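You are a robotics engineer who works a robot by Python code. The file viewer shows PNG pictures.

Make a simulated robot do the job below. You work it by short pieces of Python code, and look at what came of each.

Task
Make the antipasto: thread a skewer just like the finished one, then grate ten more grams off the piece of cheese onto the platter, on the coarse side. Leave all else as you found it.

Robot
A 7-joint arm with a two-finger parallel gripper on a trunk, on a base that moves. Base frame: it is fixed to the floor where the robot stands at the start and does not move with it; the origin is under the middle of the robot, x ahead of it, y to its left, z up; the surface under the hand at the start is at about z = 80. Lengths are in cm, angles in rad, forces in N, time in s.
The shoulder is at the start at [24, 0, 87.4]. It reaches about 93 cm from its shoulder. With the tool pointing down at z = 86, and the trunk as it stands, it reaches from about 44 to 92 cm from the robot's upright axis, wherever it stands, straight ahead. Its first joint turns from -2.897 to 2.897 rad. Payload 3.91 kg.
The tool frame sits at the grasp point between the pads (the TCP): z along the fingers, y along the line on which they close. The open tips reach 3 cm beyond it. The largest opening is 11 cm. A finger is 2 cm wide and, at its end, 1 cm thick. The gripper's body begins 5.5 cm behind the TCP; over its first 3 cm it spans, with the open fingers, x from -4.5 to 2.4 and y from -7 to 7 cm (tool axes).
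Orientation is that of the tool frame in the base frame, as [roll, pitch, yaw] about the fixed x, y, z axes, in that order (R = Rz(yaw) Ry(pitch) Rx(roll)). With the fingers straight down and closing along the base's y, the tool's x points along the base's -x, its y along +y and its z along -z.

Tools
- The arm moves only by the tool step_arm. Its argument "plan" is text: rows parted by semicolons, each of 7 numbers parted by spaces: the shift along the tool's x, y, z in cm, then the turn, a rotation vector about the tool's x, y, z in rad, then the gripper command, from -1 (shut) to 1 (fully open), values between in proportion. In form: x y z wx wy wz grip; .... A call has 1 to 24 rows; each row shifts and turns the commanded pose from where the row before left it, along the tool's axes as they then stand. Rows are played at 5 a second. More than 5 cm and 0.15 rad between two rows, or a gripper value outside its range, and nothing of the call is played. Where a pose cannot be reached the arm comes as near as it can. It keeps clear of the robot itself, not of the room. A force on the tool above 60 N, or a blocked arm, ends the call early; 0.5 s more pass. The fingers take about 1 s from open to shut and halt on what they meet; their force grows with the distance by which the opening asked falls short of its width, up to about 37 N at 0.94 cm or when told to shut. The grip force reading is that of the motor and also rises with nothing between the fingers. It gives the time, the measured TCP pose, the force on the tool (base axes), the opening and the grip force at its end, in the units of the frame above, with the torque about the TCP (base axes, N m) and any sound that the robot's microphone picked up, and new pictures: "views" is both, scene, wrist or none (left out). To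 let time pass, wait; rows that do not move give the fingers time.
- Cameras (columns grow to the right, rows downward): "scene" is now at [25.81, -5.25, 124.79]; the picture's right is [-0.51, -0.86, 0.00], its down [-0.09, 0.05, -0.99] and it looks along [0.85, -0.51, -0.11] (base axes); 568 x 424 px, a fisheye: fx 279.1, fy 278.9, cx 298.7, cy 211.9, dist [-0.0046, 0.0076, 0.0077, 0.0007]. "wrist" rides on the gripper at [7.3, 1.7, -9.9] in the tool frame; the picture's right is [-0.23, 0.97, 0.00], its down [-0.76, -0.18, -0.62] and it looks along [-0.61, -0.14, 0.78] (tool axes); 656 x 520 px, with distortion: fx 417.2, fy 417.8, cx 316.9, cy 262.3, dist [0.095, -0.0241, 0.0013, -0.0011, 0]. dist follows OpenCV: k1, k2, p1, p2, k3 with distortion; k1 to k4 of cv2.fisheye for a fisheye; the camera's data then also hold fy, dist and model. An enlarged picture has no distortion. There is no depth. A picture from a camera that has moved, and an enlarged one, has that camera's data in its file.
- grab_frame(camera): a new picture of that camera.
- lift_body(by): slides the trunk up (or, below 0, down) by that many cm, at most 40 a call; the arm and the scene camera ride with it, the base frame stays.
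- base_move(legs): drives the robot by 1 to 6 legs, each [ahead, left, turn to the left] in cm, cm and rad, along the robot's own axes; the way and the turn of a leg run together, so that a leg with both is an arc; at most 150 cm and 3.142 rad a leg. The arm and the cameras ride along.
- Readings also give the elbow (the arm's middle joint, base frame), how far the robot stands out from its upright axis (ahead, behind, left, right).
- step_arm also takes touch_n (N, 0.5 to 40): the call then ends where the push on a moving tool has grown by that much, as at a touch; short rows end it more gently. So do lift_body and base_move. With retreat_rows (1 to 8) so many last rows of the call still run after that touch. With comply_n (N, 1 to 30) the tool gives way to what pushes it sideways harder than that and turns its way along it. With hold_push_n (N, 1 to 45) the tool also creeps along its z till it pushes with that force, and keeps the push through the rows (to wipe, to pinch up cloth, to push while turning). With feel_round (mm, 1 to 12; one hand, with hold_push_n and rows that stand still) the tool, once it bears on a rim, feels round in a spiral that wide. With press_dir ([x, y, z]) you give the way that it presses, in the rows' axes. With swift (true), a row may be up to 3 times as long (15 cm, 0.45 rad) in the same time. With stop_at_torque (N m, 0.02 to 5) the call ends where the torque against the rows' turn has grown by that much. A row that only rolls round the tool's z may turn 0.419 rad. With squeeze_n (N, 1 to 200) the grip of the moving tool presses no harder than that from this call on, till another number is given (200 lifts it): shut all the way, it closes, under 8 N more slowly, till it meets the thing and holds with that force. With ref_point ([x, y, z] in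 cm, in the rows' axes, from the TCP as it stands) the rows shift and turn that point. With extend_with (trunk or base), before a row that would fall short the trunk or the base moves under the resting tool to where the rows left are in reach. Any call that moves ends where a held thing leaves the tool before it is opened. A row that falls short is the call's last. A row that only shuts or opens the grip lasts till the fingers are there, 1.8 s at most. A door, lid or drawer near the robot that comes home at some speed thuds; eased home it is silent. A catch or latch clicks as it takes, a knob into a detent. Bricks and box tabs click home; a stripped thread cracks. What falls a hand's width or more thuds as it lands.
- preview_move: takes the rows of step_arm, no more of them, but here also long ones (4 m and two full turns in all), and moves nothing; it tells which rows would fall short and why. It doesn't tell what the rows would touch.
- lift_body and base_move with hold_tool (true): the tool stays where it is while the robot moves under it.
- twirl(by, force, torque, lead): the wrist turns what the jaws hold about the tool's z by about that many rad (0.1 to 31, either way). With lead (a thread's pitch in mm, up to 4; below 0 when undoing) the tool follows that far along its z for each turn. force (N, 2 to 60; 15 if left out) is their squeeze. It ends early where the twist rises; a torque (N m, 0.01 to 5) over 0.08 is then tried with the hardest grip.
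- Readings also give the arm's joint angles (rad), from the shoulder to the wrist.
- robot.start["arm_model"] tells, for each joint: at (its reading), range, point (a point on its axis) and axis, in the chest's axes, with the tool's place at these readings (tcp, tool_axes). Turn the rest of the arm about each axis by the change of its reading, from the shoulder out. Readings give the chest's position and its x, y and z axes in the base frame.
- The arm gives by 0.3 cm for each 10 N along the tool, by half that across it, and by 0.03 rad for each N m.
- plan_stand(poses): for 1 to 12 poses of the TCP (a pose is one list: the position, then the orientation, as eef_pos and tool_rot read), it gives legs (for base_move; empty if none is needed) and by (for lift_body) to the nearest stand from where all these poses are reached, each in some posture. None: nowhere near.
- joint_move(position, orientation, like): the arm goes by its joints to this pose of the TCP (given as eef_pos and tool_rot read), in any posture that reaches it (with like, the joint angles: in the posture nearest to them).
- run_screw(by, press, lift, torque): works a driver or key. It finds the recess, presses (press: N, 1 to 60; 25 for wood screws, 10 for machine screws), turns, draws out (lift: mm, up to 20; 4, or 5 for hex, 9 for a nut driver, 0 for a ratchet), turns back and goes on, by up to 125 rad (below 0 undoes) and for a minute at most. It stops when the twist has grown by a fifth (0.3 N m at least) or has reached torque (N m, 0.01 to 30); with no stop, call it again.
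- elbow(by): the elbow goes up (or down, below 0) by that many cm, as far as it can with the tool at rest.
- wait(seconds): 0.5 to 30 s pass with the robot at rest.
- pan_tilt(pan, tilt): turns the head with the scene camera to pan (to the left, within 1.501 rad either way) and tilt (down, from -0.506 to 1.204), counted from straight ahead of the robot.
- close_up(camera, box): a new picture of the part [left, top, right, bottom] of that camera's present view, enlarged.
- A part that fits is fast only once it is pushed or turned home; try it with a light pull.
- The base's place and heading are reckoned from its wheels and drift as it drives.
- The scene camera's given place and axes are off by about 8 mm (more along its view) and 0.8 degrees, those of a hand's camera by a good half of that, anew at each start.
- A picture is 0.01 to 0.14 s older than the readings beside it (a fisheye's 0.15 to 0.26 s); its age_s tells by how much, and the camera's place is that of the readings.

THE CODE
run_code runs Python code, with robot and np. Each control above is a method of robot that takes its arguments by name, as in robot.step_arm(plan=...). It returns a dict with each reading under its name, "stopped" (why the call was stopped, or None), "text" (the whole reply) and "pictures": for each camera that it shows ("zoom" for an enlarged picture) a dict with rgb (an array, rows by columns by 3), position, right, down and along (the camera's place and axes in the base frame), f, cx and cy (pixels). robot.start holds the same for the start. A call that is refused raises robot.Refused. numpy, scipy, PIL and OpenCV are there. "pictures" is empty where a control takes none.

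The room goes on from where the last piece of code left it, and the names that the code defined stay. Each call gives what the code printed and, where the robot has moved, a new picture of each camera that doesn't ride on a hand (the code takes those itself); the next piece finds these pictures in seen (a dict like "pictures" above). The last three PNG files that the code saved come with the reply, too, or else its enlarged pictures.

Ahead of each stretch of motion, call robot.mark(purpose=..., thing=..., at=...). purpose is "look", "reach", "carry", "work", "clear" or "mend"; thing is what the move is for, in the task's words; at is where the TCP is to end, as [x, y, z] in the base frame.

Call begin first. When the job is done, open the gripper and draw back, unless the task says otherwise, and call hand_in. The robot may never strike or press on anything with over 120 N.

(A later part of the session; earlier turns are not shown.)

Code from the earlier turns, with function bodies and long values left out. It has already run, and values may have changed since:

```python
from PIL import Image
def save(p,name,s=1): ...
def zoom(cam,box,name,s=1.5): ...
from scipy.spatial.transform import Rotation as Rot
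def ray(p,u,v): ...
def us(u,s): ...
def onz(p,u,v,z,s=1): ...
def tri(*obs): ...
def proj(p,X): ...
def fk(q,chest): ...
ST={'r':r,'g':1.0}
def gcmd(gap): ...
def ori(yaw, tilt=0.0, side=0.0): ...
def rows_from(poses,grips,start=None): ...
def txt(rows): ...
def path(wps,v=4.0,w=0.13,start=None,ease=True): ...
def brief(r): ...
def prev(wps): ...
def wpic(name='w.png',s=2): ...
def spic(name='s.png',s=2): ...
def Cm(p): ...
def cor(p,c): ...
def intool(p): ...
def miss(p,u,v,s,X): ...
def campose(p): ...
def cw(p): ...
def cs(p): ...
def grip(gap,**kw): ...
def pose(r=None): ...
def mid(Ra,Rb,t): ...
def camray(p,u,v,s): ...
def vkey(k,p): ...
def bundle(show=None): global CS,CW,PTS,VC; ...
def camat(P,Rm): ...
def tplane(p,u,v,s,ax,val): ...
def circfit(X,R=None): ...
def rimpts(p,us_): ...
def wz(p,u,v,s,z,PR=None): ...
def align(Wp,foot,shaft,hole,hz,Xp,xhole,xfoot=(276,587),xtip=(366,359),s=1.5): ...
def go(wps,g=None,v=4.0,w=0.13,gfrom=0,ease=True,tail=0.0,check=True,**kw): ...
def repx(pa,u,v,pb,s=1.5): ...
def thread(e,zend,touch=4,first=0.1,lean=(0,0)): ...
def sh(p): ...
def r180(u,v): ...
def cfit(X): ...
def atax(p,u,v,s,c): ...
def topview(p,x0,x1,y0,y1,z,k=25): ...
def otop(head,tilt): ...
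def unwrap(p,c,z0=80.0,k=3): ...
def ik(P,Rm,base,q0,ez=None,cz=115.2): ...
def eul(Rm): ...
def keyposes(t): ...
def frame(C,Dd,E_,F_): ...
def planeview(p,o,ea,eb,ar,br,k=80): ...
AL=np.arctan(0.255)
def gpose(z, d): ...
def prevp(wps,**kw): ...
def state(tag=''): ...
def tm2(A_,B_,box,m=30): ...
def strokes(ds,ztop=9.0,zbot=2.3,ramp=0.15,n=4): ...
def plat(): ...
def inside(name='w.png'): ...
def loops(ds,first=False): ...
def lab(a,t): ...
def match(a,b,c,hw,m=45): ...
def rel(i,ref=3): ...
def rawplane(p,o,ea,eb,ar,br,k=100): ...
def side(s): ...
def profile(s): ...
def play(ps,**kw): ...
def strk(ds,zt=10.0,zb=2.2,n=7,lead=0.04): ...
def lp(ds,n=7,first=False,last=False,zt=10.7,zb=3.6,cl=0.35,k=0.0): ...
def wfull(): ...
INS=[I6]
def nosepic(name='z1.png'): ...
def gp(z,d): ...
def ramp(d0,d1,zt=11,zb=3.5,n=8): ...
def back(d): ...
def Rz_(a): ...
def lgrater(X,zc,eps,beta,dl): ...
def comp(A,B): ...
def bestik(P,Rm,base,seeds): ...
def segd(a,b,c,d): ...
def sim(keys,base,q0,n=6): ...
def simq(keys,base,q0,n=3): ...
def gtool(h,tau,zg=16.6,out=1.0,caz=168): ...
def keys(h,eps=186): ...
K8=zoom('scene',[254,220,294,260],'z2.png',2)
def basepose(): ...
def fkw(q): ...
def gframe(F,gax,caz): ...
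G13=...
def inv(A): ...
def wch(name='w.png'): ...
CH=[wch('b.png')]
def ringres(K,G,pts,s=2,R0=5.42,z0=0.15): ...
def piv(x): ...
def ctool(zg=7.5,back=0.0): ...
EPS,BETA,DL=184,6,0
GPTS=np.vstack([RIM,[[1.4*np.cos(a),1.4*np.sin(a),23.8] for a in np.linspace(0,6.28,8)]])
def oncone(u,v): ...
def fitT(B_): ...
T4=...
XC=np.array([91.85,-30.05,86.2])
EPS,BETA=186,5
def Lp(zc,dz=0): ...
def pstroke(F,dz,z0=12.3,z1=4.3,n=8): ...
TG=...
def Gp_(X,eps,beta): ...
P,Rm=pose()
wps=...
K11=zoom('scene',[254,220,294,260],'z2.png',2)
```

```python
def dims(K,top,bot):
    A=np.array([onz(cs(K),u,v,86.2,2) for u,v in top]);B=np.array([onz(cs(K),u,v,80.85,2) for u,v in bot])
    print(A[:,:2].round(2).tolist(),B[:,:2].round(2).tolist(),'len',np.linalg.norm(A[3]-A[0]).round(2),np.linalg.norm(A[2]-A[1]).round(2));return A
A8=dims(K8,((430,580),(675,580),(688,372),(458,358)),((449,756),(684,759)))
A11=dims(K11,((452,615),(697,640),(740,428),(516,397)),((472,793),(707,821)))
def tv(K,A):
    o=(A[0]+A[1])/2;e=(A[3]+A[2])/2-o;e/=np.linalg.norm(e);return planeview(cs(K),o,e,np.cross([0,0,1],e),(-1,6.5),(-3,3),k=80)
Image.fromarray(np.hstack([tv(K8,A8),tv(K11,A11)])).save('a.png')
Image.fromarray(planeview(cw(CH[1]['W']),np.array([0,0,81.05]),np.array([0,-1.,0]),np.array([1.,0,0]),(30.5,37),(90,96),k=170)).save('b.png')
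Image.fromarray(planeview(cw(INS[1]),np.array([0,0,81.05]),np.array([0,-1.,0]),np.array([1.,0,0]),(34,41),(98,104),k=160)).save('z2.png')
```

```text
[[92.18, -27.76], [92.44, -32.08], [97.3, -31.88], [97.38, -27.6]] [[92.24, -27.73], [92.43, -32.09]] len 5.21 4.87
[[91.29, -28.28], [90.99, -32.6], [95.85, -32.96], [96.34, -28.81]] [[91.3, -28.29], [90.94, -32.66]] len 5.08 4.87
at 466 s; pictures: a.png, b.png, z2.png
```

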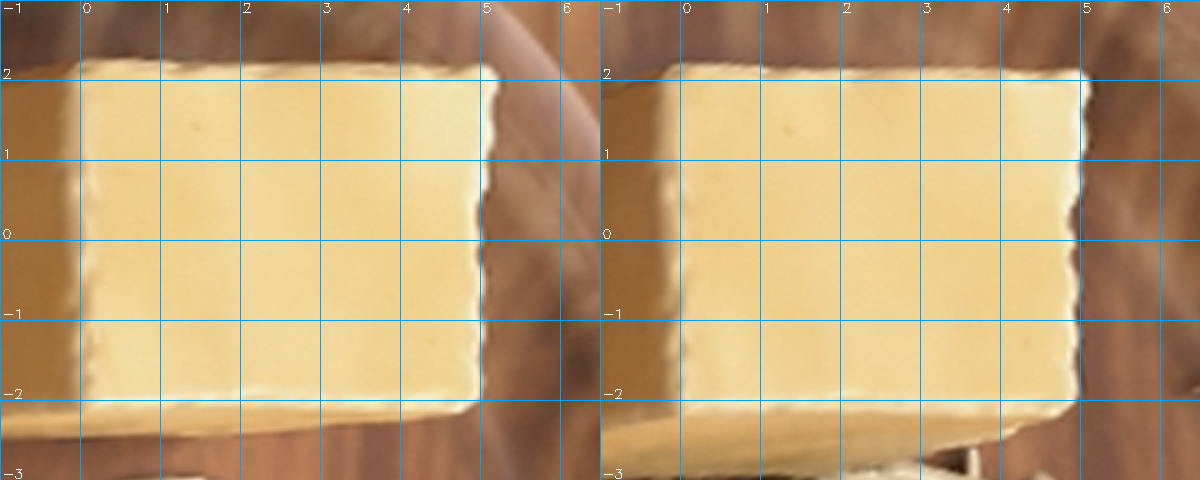

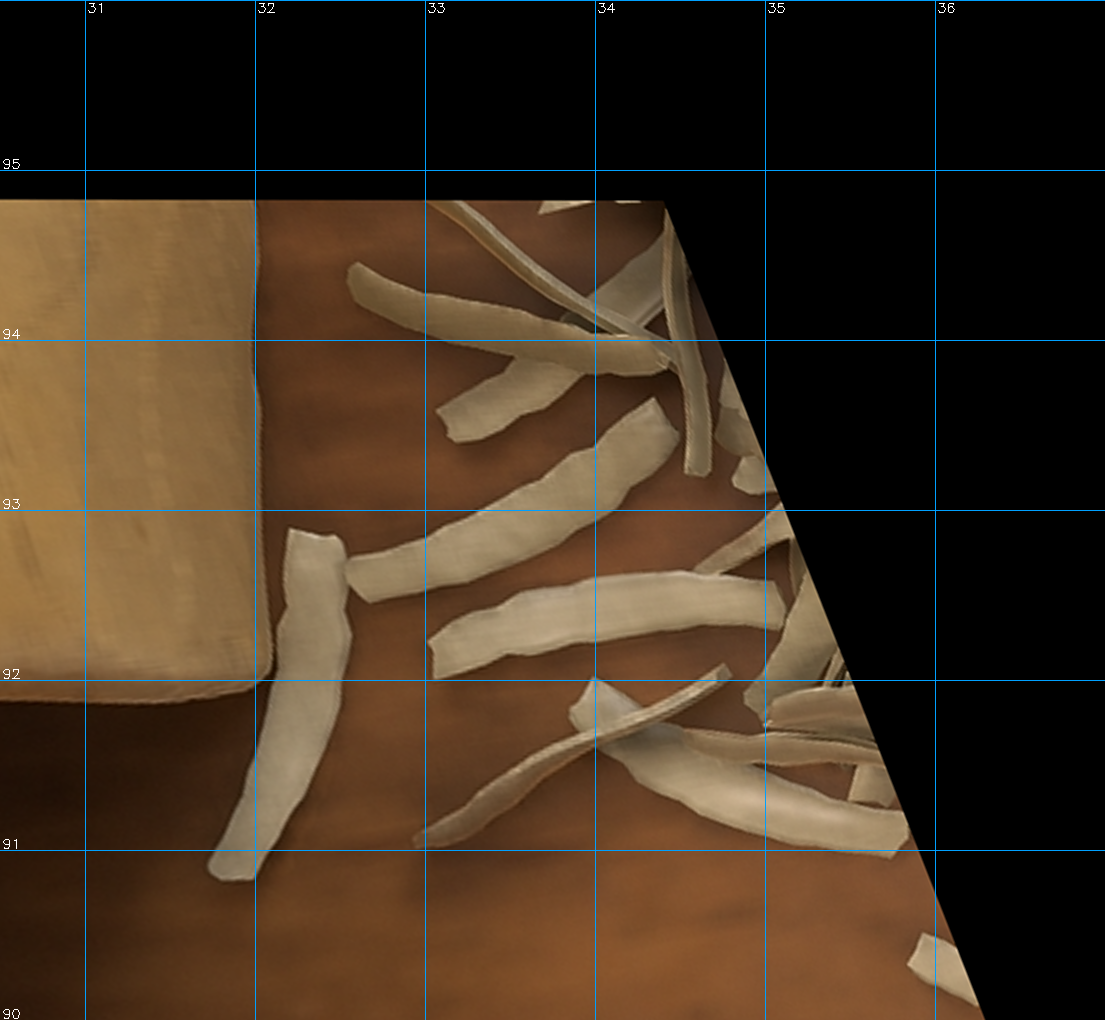

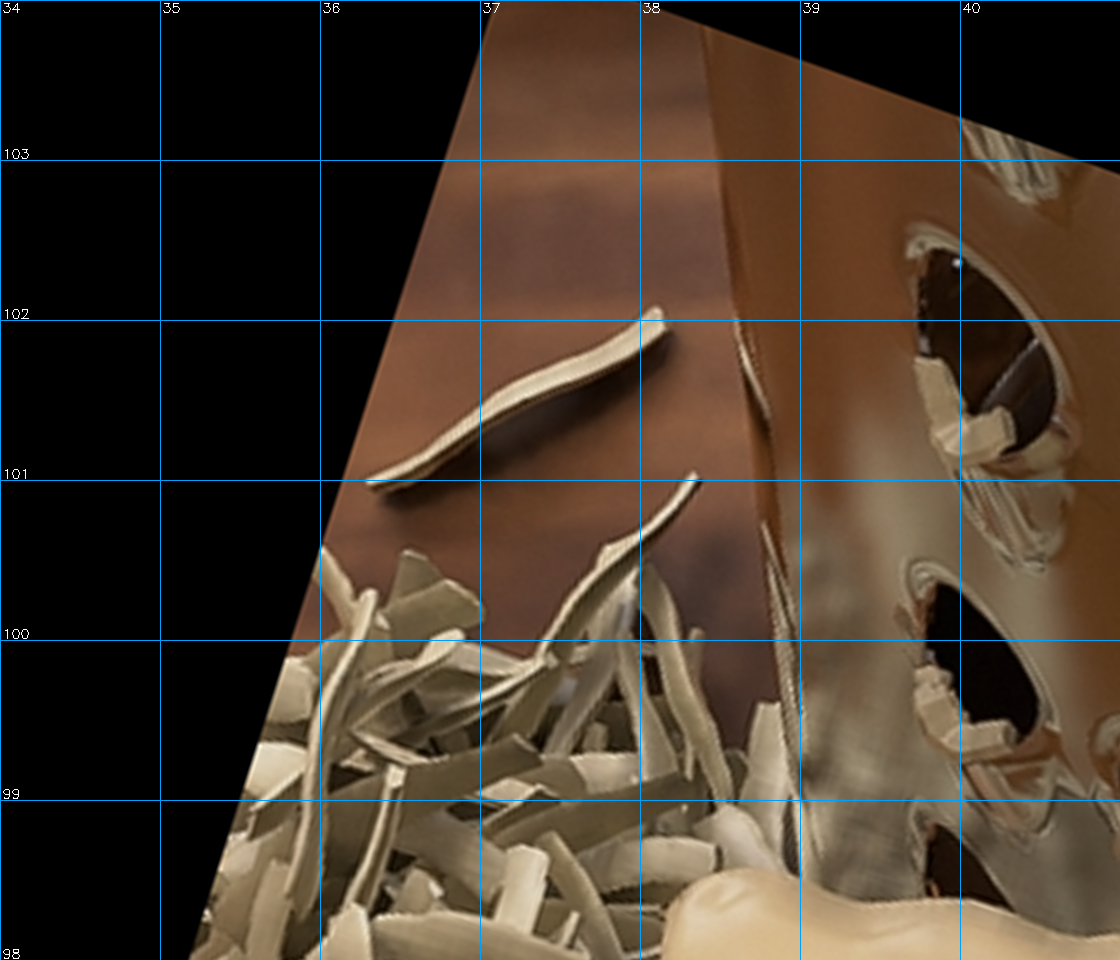

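```python
def ontool(K,ps_,u,v,ax,val):
    o,d=ray(cs(K),u/2,v/2);o=ps_[1].T@(o-ps_[0]);d=ps_[1].T@d;return (o+d*(val-o[ax])/d[ax]).round(2)
ps13=(np.array([98.84,-45.28,97.61]),Rot.from_euler('xyz',[-2.439,1.53,-0.521]).as_matrix())
print('box',[ontool(G13,ps13,u,v,0,-4.5) for u,v in ((775,180),(905,157),(962,234),(830,257))])
print('rail',[ontool(G13,ps13,u,v,0,-2.3) for u,v in ((670,155),(745,138),(948,440),(870,462))])
print('finger',[ontool(G13,ps13,u,v,0,-1) for u,v in ((366,315),(463,497),(468,520))])
print(ST['r']['text'])
```

```text
box [array([-4.5 , -1.45, -6.18]), array([-4.5 , -1.29, -9.39]), array([-4.5 ,  1.53, -9.4 ]), array([-4.5 ,  1.34, -6.22])]
rail [array([-2.3 , -5.36, -5.57]), array([-2.3 , -5.4 , -7.58]), array([-2.3 ,  5.5 , -7.47]), array([-2.3 ,  5.6 , -5.52])]
finger [array([-1.  , -3.51,  2.88]), array([-1.  ,  2.77,  2.85]), array([-1.  ,  3.46,  3.  ])]
t: 465.5
eef_pos: [96.5, -43.64, 99.04]
tool_rot: [0.568, -1.528, -2.121]
contact_force: [0.0, 0.2, -1.7]
torque: [0.03, -0.01, -0.05]
finger_gap: 7.15
finger_force: 32.1
joint angles: [0.724, 0.89, -1.147, 1.393, -0.74, 1.503, -1.389]
elbow: [60.9, -64.61, 93.26]
joints allow a turn about the tool's z of: [5.411, -1.745]
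trunk travel left (down, up): [-66.4, 1.8]
robot x, y, heading: [21.94, -32.25, -0.353]
stands out: [86.6, 34.0, 34.0, 34.0]
chest position: [35.02, -37.17, 114.9]
chest axes: [[0.9379, -0.3468, -0.0001], [0.3468, 0.9379, 0.0], [0.0001, 0.0, 1.0]]
head pan, tilt: [0.4, 0.799]
at 466 s; pictures: none, as the robot has not moved
```

```python
GS=(np.array([96.2,-45.3,80.85]),Rz_(89));sd=comp(GS,TG)
robot.mark(purpose='mend',thing='grater',at=[float(x) for x in sd[0]])
r=robot.elbow(by=14);ST['r']=r;brief(r)
go([(sd[0]+[0,0,1.6],sd[1])],v=3)
G31=zoom('scene',[280,165,395,280],'z1.png',2)
```

```text
t 467.4 pos [96.45, -43.64, 98.91] rot [0.574, -1.531, -2.129] F [0.2, 0.7, -1.9] T [0.03, -0.02, -0.01] gap 7.15 32.4 
 q [0.78, 1.382, -1.782, 1.395, -0.052, 1.307, -1.848] elb [62.48, -71.1, 107.43] stop None
t 469.0 pos [95.68, -43.53, 90.61] rot [0.599, -1.531, -2.151] F [0.2, 0.5, -1.6] T [0.04, -0.01, 0.03] gap 7.15 32.7 
 q [0.75, 1.26, -1.854, 1.283, -0.117, 1.354, -1.958] elb [62.9, -69.41, 102.9] stop None
  >> joints allow a turn about the tool's z of: [5.411, -1.396]
 err [-0.085  0.083 -0.072] [-0.002 -0.001 -0.002] rows 4
at 469 s; pictures: scene, z1.png
```

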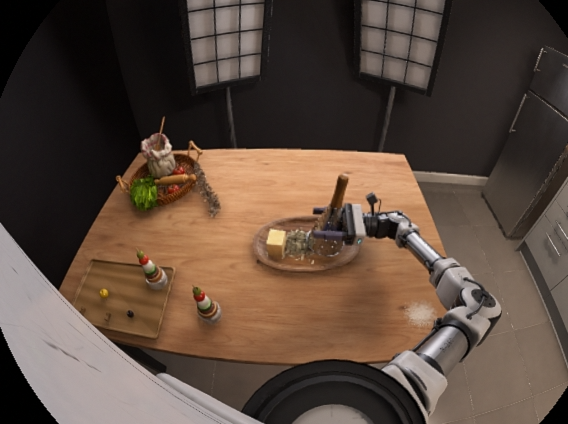

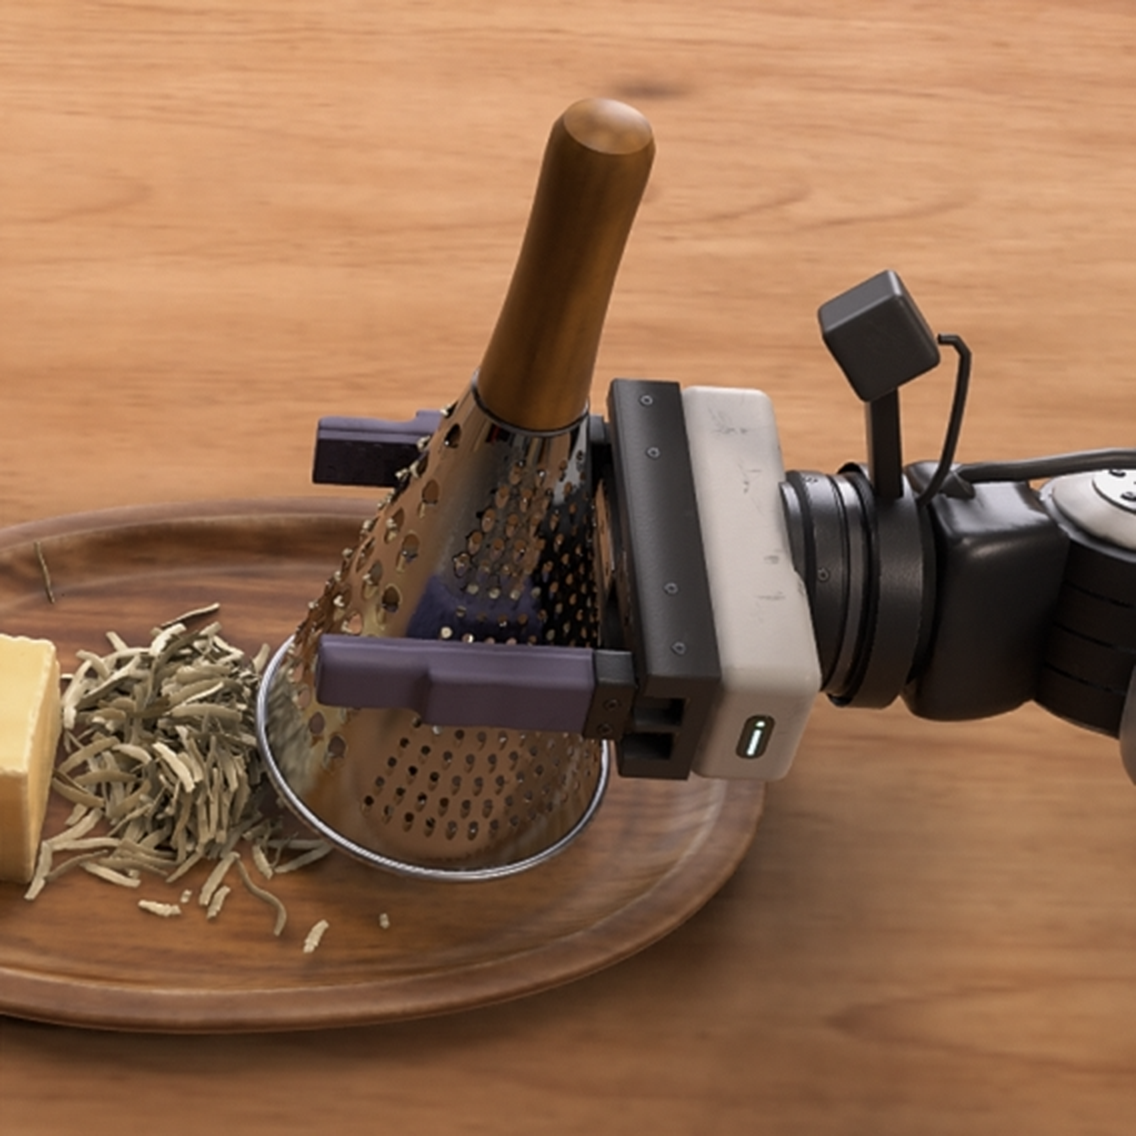

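```python
fb=cfit([onz(cs(G31),u,v,82.6,2) for u,v in ((285,645),(262,715),(290,795),(350,848),(450,874),(530,860),(590,810),(608,750))])
tp_=onz(cs(G31),608,127,106.2,2)+[0.42,0.35,0];ga=tp_-np.r_[fb[0][:2],82.4];ga/=np.linalg.norm(ga);print(fb,tp_,ga)
TG=comp(inv(gframe(np.r_[fb[0][:2],82.4],ga,89)),pose());GS=(np.array([96.15,-45.3,80.85]),Rz_(89));sd=comp(GS,TG)
go([(sd[0]+[0,0,0.9],sd[1])],v=1,w=0.05)
go([(sd[0]+[0,0,-0.5],sd[1])],v=0.25,ease=False,touch_n=3)
print(comp(pose(),inv(TG))[0]);G32=zoom('scene',[280,165,395,280],'z1.png',2)
```

```text
(array([ 96.171, -44.694,   5.404]), np.float64(0.09582835808524733)) [ 96.432 -46.426 106.2  ] [ 0.011 -0.073  0.997]
t 470.0 pos [95.63, -43.43, 89.67] rot [2.443, -1.521, 2.29] F [-0.3, -0.3, -1.3] T [0.03, 0.02, 0.0] gap 7.15 33.0 
 q [0.756, 1.285, -1.871, 1.304, -0.159, 1.316, -1.96] elb [62.83, -69.72, 103.98] stop None
  >> joints allow a turn about the tool's z of: [5.411, -1.396]
 err [-0.005  0.043 -0.102] [ 0.001  0.001 -0.   ] rows 2
t 472.1 pos [95.63, -43.32, 88.79] rot [2.486, -1.515, 2.248] F [-0.5, -0.1, -0.1] T [0.0, -0.04, 0.01] gap 7.15 32.5 
 q [0.745, 1.271, -1.873, 1.285, -0.173, 1.318, -1.969] elb [62.95, -69.14, 103.3] stop stopped in row 6: the force on the tool changed by as much as was asked; the commanded pose now lies on the row's line, as far along as the tool got
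  >> joints allow a turn about the tool's z of: [5.411, -1.396]
  >> stopped in row 6: the force on the tool changed by as much as was asked; the commanded pose now lies on the row's line, as far along as the tool got
 err [0.035 0.192 0.352] [-0.005 -0.001  0.001] rows 6
[ 96.197 -45.149  80.711]
at 473 s; pictures: scene, z1.png
```

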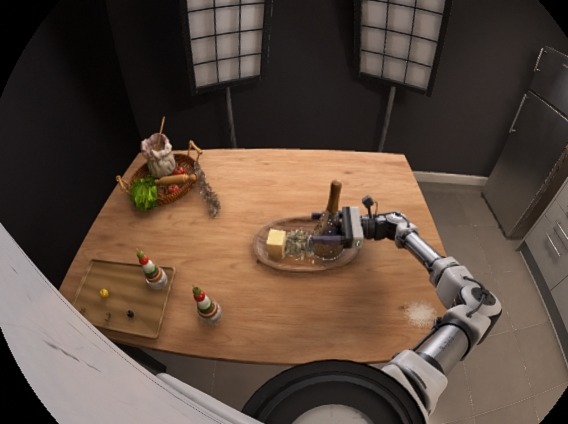

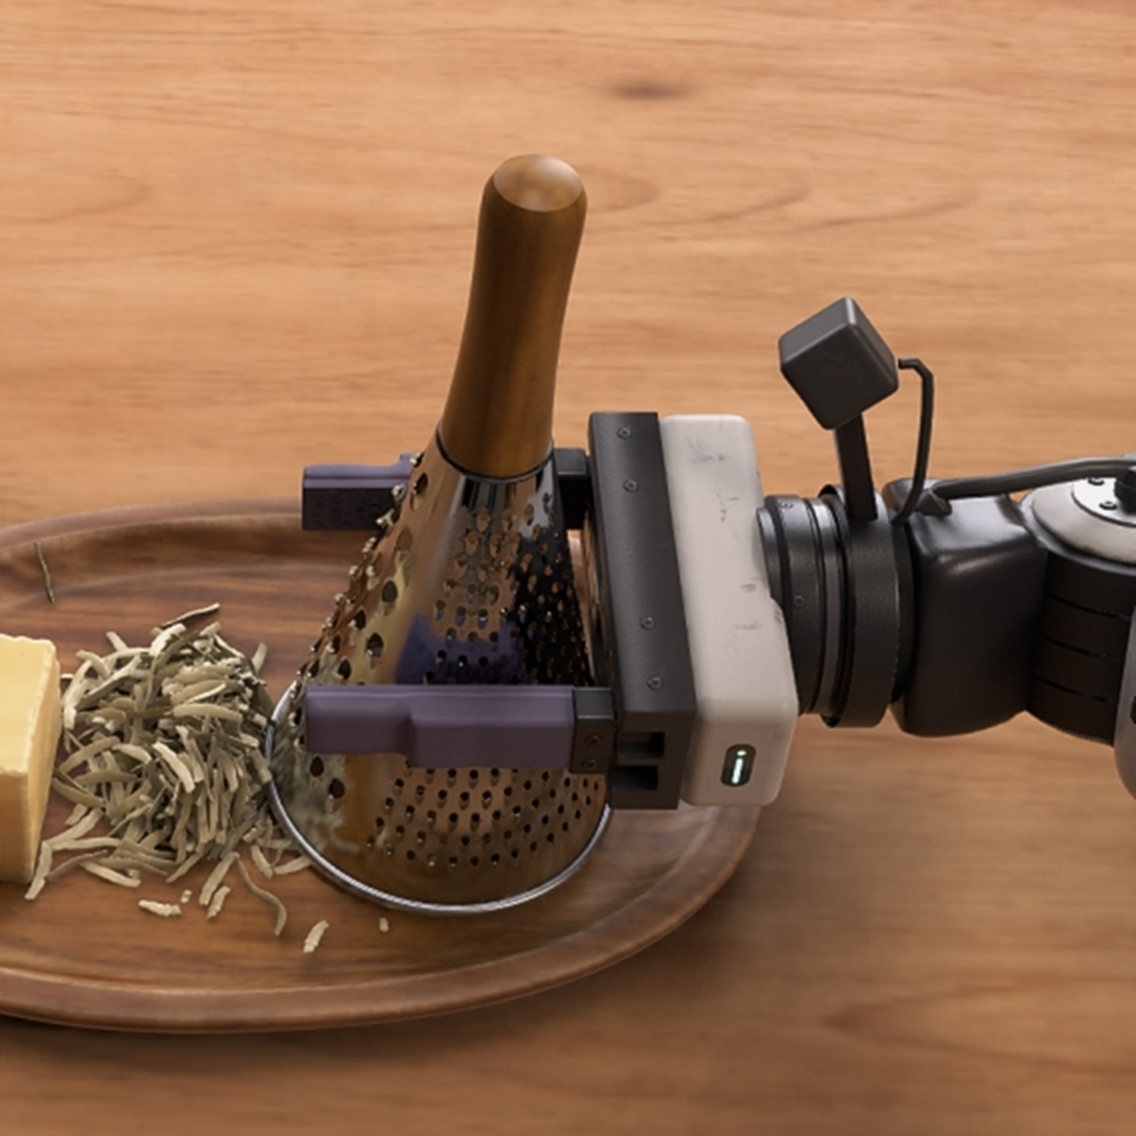

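```python
grip(9.5)
def htool(pitch,zg=15.7,zt=0.5):
    Rt=otop(0,90+pitch);return np.array([0,0,zg])-Rt@[-1,0,zt],Rt
GS=(np.array([96.0,-45.0,80.85]),Rz_(90));E=comp(GS,htool(18));P,Rm=pose()
robot.mark(purpose='reach',thing='grater',at=[float(x) for x in E[0]])
go([(P+[0,-1.8,2.5],Rm),(E[0]+[0,-0.3,-1],mid(Rm,E[1],0.5)),E],g=gcmd(6),gfrom=4,v=2.5,w=0.1)
W72=wpic();G33=zoom('scene',[280,165,395,280],'z1.png',2)
```

```text
t 477.4 pos [95.65, -43.38, 88.88] rot [2.479, -1.512, 2.254] F [0.0, -0.5, -0.9] T [-0.02, -0.02, 0.0] gap 9.56 0.2 
 q [0.745, 1.271, -1.871, 1.283, -0.173, 1.321, -1.97] elb [62.95, -69.14, 103.3] stop None
  >> mean force: [-0.05, 0.19, 0.54]
  >> joints allow a turn about the tool's z of: [5.411, -1.396]
t 479.4 pos [95.91, -45.95, 97.34] rot [-0.001, -1.256, -1.57] F [-0.1, -0.6, -0.4] T [-0.01, -0.03, 0.0] gap 6.06 0.1 
 q [0.787, 1.197, -1.737, 1.283, 0.038, 1.454, -1.88] elb [61.52, -69.45, 101.29] stop None
  >> joints allow a turn about the tool's z of: [5.411, -1.571]
 err [-0.002 -0.098 -0.023] [0.001 0.    0.001] rows 6
at 480 s; pictures: scene, w.png, z1.png
```

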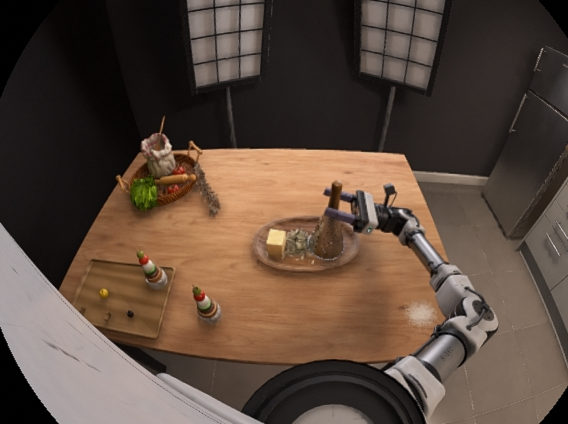

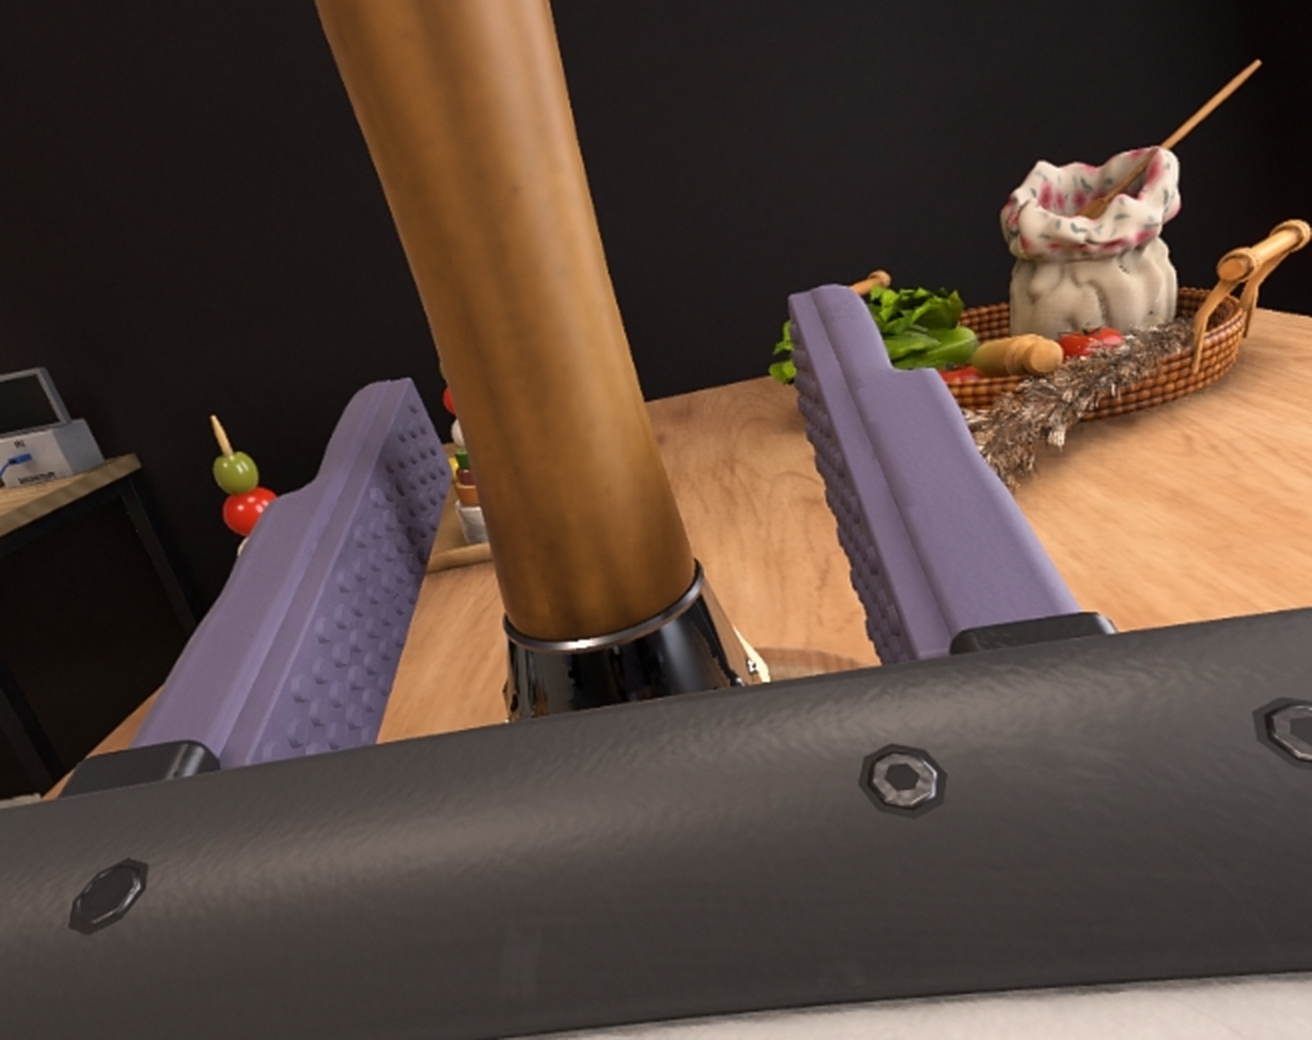

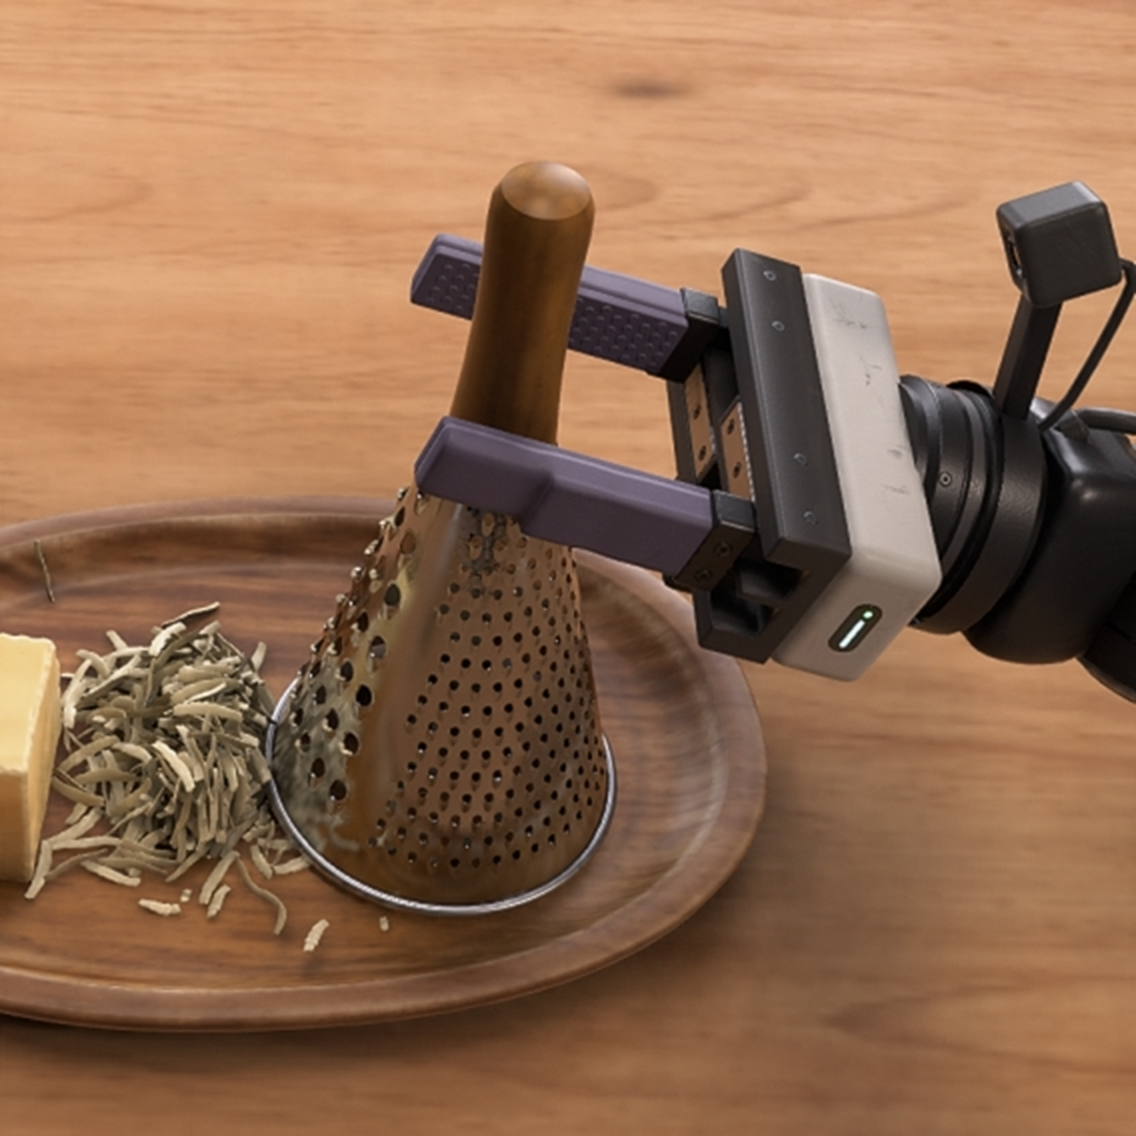

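```python
fc=cfit([wz(W72,u,v,2,95.45) for u,v in ((506,622),(530,641),(580,644),(640,629),(688,596),(699,572))]);print(fc)
P,Rm=pose();print(Rm.T@(np.r_[fc[0][:2],95.45]-P))
f2=cfit([onz(cs(G33),u,v,81.05,2) for u,v in ((272,735),(275,795),(312,857),(385,898),(455,910),(530,896),(592,850),(613,785))]);print(f2)
dx=(fc[0][0]+f2[0][0])/2-P[0];print(dx)
if abs(dx)>0.15: go([(ST['cmd'][0]+[dx,0,0],ST['cmd'][1])],g=gcmd(4.5))
grip(0)
W73=wpic();G34=zoom('scene',[280,165,395,280],'z1.png',2)
Image.fromarray(unwrap(cs(G34),f2[0][:2],80.85)).save('a.png')
```

```text
(array([ 95.403, -44.843,   1.565]), np.float64(0.01986097923396918))
[-2.104 -0.594  0.409]
(array([ 95.81 , -44.983,   5.336]), np.float64(0.024082858459087243))
-0.3915666793357673
t 480.5 pos [95.52, -45.76, 97.29] rot [-0.002, -1.254, -1.567] F [-0.7, 0.3, 0.1] T [-0.02, -0.02, -0.01] gap 4.53 0.0 
 q [0.799, 1.192, -1.74, 1.302, 0.035, 1.445, -1.881] elb [61.17, -69.52, 101.21] stop None
  >> joints allow a turn about the tool's z of: [5.411, -1.571]
 err [ 0.045 -0.002 -0.003] [0.003 0.    0.001] rows 1
t 482.1 pos [95.51, -45.77, 97.31] rot [-0.002, -1.253, -1.571] F [0.0, 1.2, 0.3] T [0.0, 0.01, 0.01] gap 2.73 37.2 
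 q [0.799, 1.192, -1.74, 1.3, 0.035, 1.445, -1.881] elb [61.17, -69.52, 101.21] stop None
  >> mean force: [-0.26, -0.02, -0.16]
  >> joints allow a turn about the tool's z of: [5.411, -1.571]
at 483 s; pictures: scene, w.png, z1.png, a.png
```

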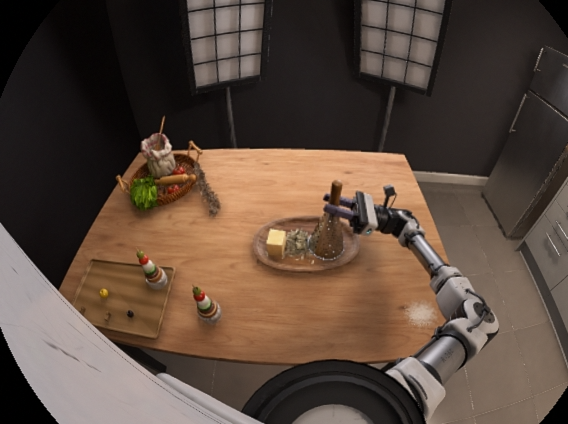

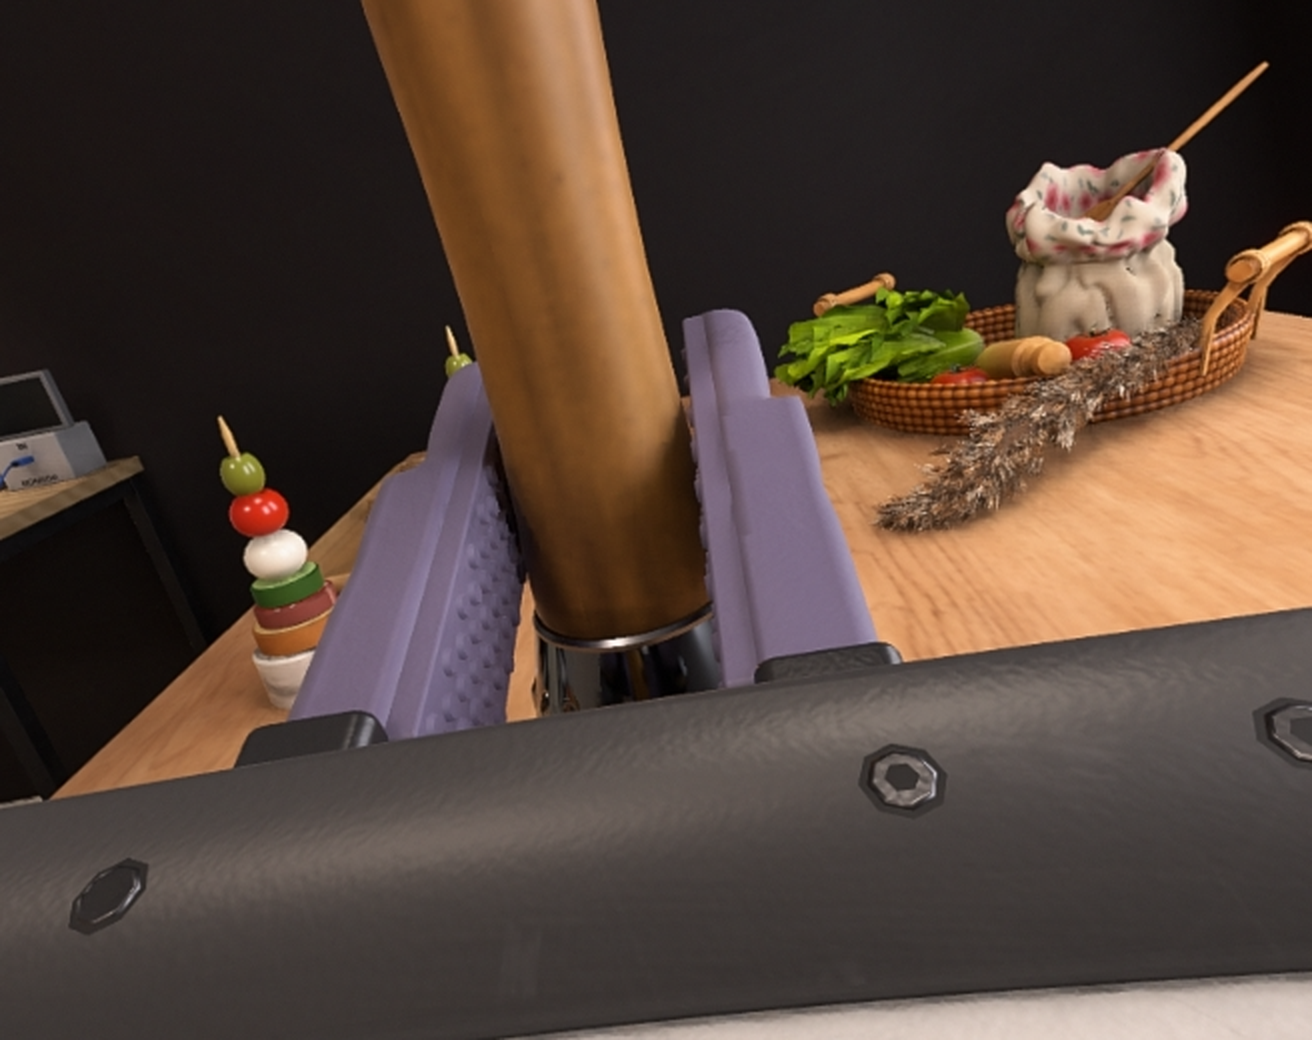

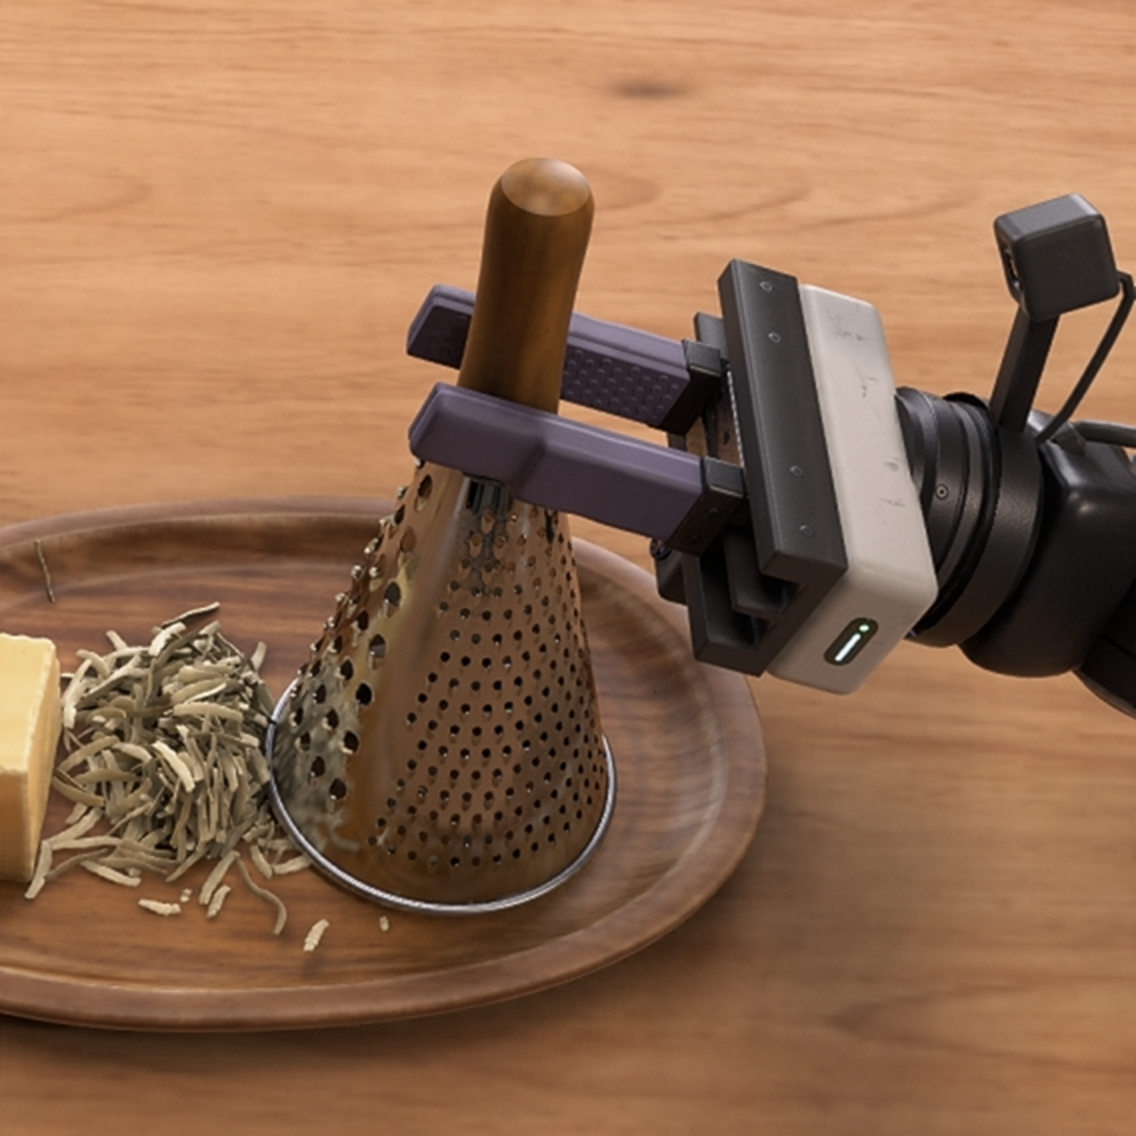

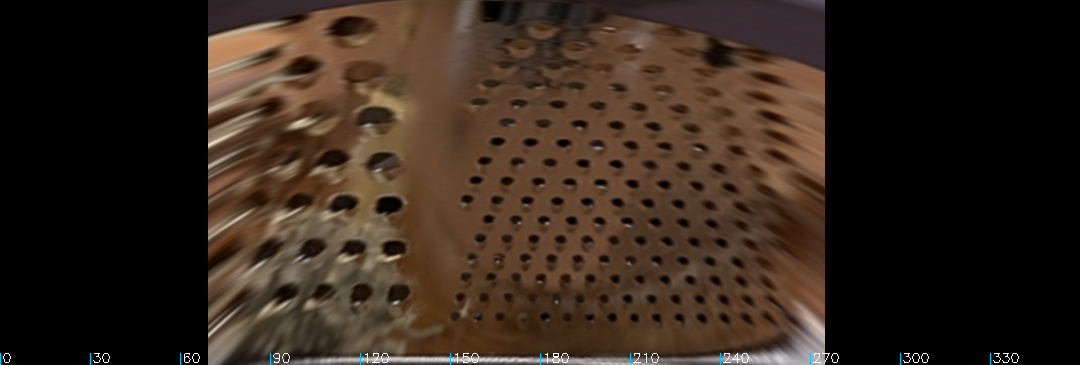

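```python
TH=comp(inv((np.array([pose()[0][0],-44.87,80.88]),Rz_(90))),pose());print(TH[0])
ay=Rot.from_matrix(otop(0,108).T@otop(0,109)).as_rotvec();print(ay)
def TP_(th):
    R_=Rot.from_rotvec(ay*th).as_matrix();c=np.array([-0.8,0,0.7]);return comp(TH,(c-R_@c,R_))
for th in (16,18,20,22):
    t_=TP_(th);X=t_[0]+t_[1]@[-4.5,0,-6.1];print(th,X.round(2),(-X[0]-(5.3-0.255*X[2]))*np.cos(AL))
TG=TH;XC=np.array([91.1,-30.45,86.2]);EPS,BETA=177,5
P,Rm=ST['cmd'];E=Lp(8,1.2)
wps=[(P+[0,-0.5,6.5],Rm),(P+[-3,3,8],mid(Rm,E[1],0.3)),(E[0]+[3,-3,10],mid(Rm,E[1],0.75)),Lp(8,4),E]
for p_ in path(wps,start=(P,Rm))[::2]:
    g_=comp(p_,inv(TG));X=g_[0]+GPTS@g_[1].T;print(X[X[:,2].argmin()].round(1),X[-1].round(),end=' ')
TG=TP_(20);ex=[Lp(8,0),Lp(14,0),Lp(5,-0.5)];TG=TH
print();sim([('a',(P,Rm))]+[('w',a) for a in wps+ex],basepose(),ST['r']['joint angles'],3)
t=prevp(wps+ex);print(t)
```

```text
[-0.927  0.    16.48 ]
[0.    0.017 0.   ]
16 [-3.56  0.    9.06] 0.5469150388756864
18 [-3.31  0.    8.94] 0.28254323696598965
20 [-3.07 -0.    8.83] 0.01638217058864613
22 [-2.82 -0.    8.72] -0.2512438839959325
[ 95.6 -39.8  83.5] [ 96. -44. 107.] [ 92.6 -43.1  87.3] [ 95. -43. 111.] [ 95.1 -43.9  87.5] [ 92. -41. 111.] [ 96.5 -44.8  88.3] [ 89. -38. 110.] [ 97.9 -44.8  89.1] [ 86. -36. 108.] [ 98.6 -43.4  89.7] [ 83. -33. 105.] [ 99.7 -39.9  90.3] [ 80. -31. 100.] [ 99.8 -37.6  91.1] [ 78. -30.  96.] [ 99.4 -34.7  91.8] [ 76. -29.  92.] [ 75.6 -29.6  86.2] [ 76. -30.  86.] 
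a        margin/q6/skewer [ 0.51  1.5  38.35] q [ 0.72  1.42 -2.04  1.29  0.37  1.5  -2.12] elb [ 64. -70. 108.] wr [ 96. -65.  91.] P [ 95.6 -45.8  97.3] low 90.1 95.8
w        margin/q6/skewer [ 0.53  1.45 38.64] q [ 0.78  1.5  -1.96  1.4   0.4   1.45 -2.04] elb [ 63. -72. 111.] wr [ 96. -66.  98.] P [ 95.6 -46.3 103.8] low 96.6 102.3
w        margin/q6/skewer [ 0.49  1.49 35.44] q [ 0.71  1.65 -1.82  1.43 -0.07  1.51 -2.14] elb [ 65. -70. 117.] wr [ 99. -62. 109.] P [ 92.6 -42.8 105.3] low 100.0 103.1
w        margin/q6/skewer [ 0.43  1.29 21.7 ] q [ 0.63  1.74 -1.65  1.96 -0.96  1.29 -1.97] elb [ 67. -68. 121.] wr [ 90. -41. 117.] P [ 84.7 -33.   98.5] low 99.7 94.9
w        margin/q6/skewer [ 0.35  1.29 13.48] q [ 0.46  1.68 -1.72  2.21 -1.6   1.38 -1.69] elb [ 72. -64. 119.] wr [ 81. -30. 112.] P [ 81.7 -30.   91.3] low 96.8 88.3
w        margin/q6/skewer [ 0.35  1.35 12.62] q [ 0.45  1.65 -1.79  2.2  -1.66  1.35 -1.68] elb [ 72. -64. 117.] wr [ 81. -30. 109.] P [ 81.7 -30.   88.5] low 94.0 85.5
w        margin/q6/skewer [ 0.44  1.36 13.11] q [ 0.37  1.62 -1.82  1.96 -1.3   1.42 -1.93] elb [ 74. -62. 116.] wr [ 89. -30. 107.] P [ 82.  -30.   87.6] low 91.3 84.4
w        margin/q6/skewer [ 0.54  1.44 15.62] q [ 0.3   1.63 -1.81  1.74 -1.26  1.47 -2.07] elb [ 75. -60. 116.] wr [ 95. -31. 108.] P [ 88.2 -30.3  88.1] low 91.9 85.0
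w        margin/q6/skewer [ 0.51  1.39 12.96] q [ 0.4   1.61 -1.84  2.05 -1.33  1.39 -1.86] elb [ 73. -63. 116.] wr [ 86. -30. 106.] P [ 78.9 -29.8  86.8] low 90.6 83.7
every row is in reach
at 488 s; pictures: scene
```

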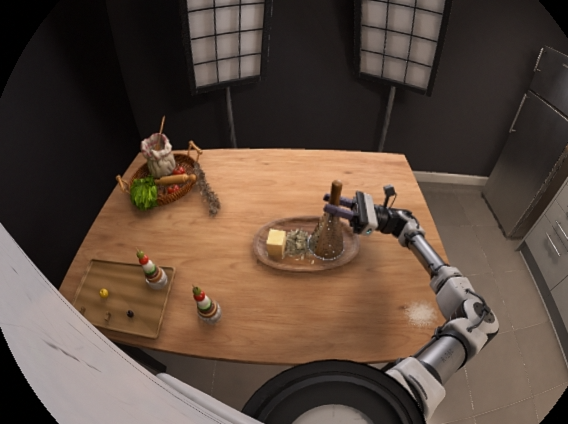

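```python
robot.mark(purpose='carry',thing='grater',at=[float(x) for x in Lp(8)[0]])
go(wps,v=3,w=0.12)
W74=wpic();G35=zoom('scene',[225,170,365,310],'z1.png',2)
```

```text
t 493.3 pos [81.62, -29.94, 88.4] rot [3.137, 0.02, 3.091] F [-0.3, 0.1, -1.1] T [0.04, 0.09, 0.01] gap 2.73 36.5 
 q [0.391, 1.847, -1.899, 2.211, -1.555, 1.141, -1.672] elb [72.34, -62.02, 123.62] stop None
  >> joints allow a turn about the tool's z of: [4.712, -1.222]
 err [-0.082  0.085 -0.152] [ 0.003 -0.001  0.002] rows 23
at 493 s; pictures: scene, w.png, z1.png
```

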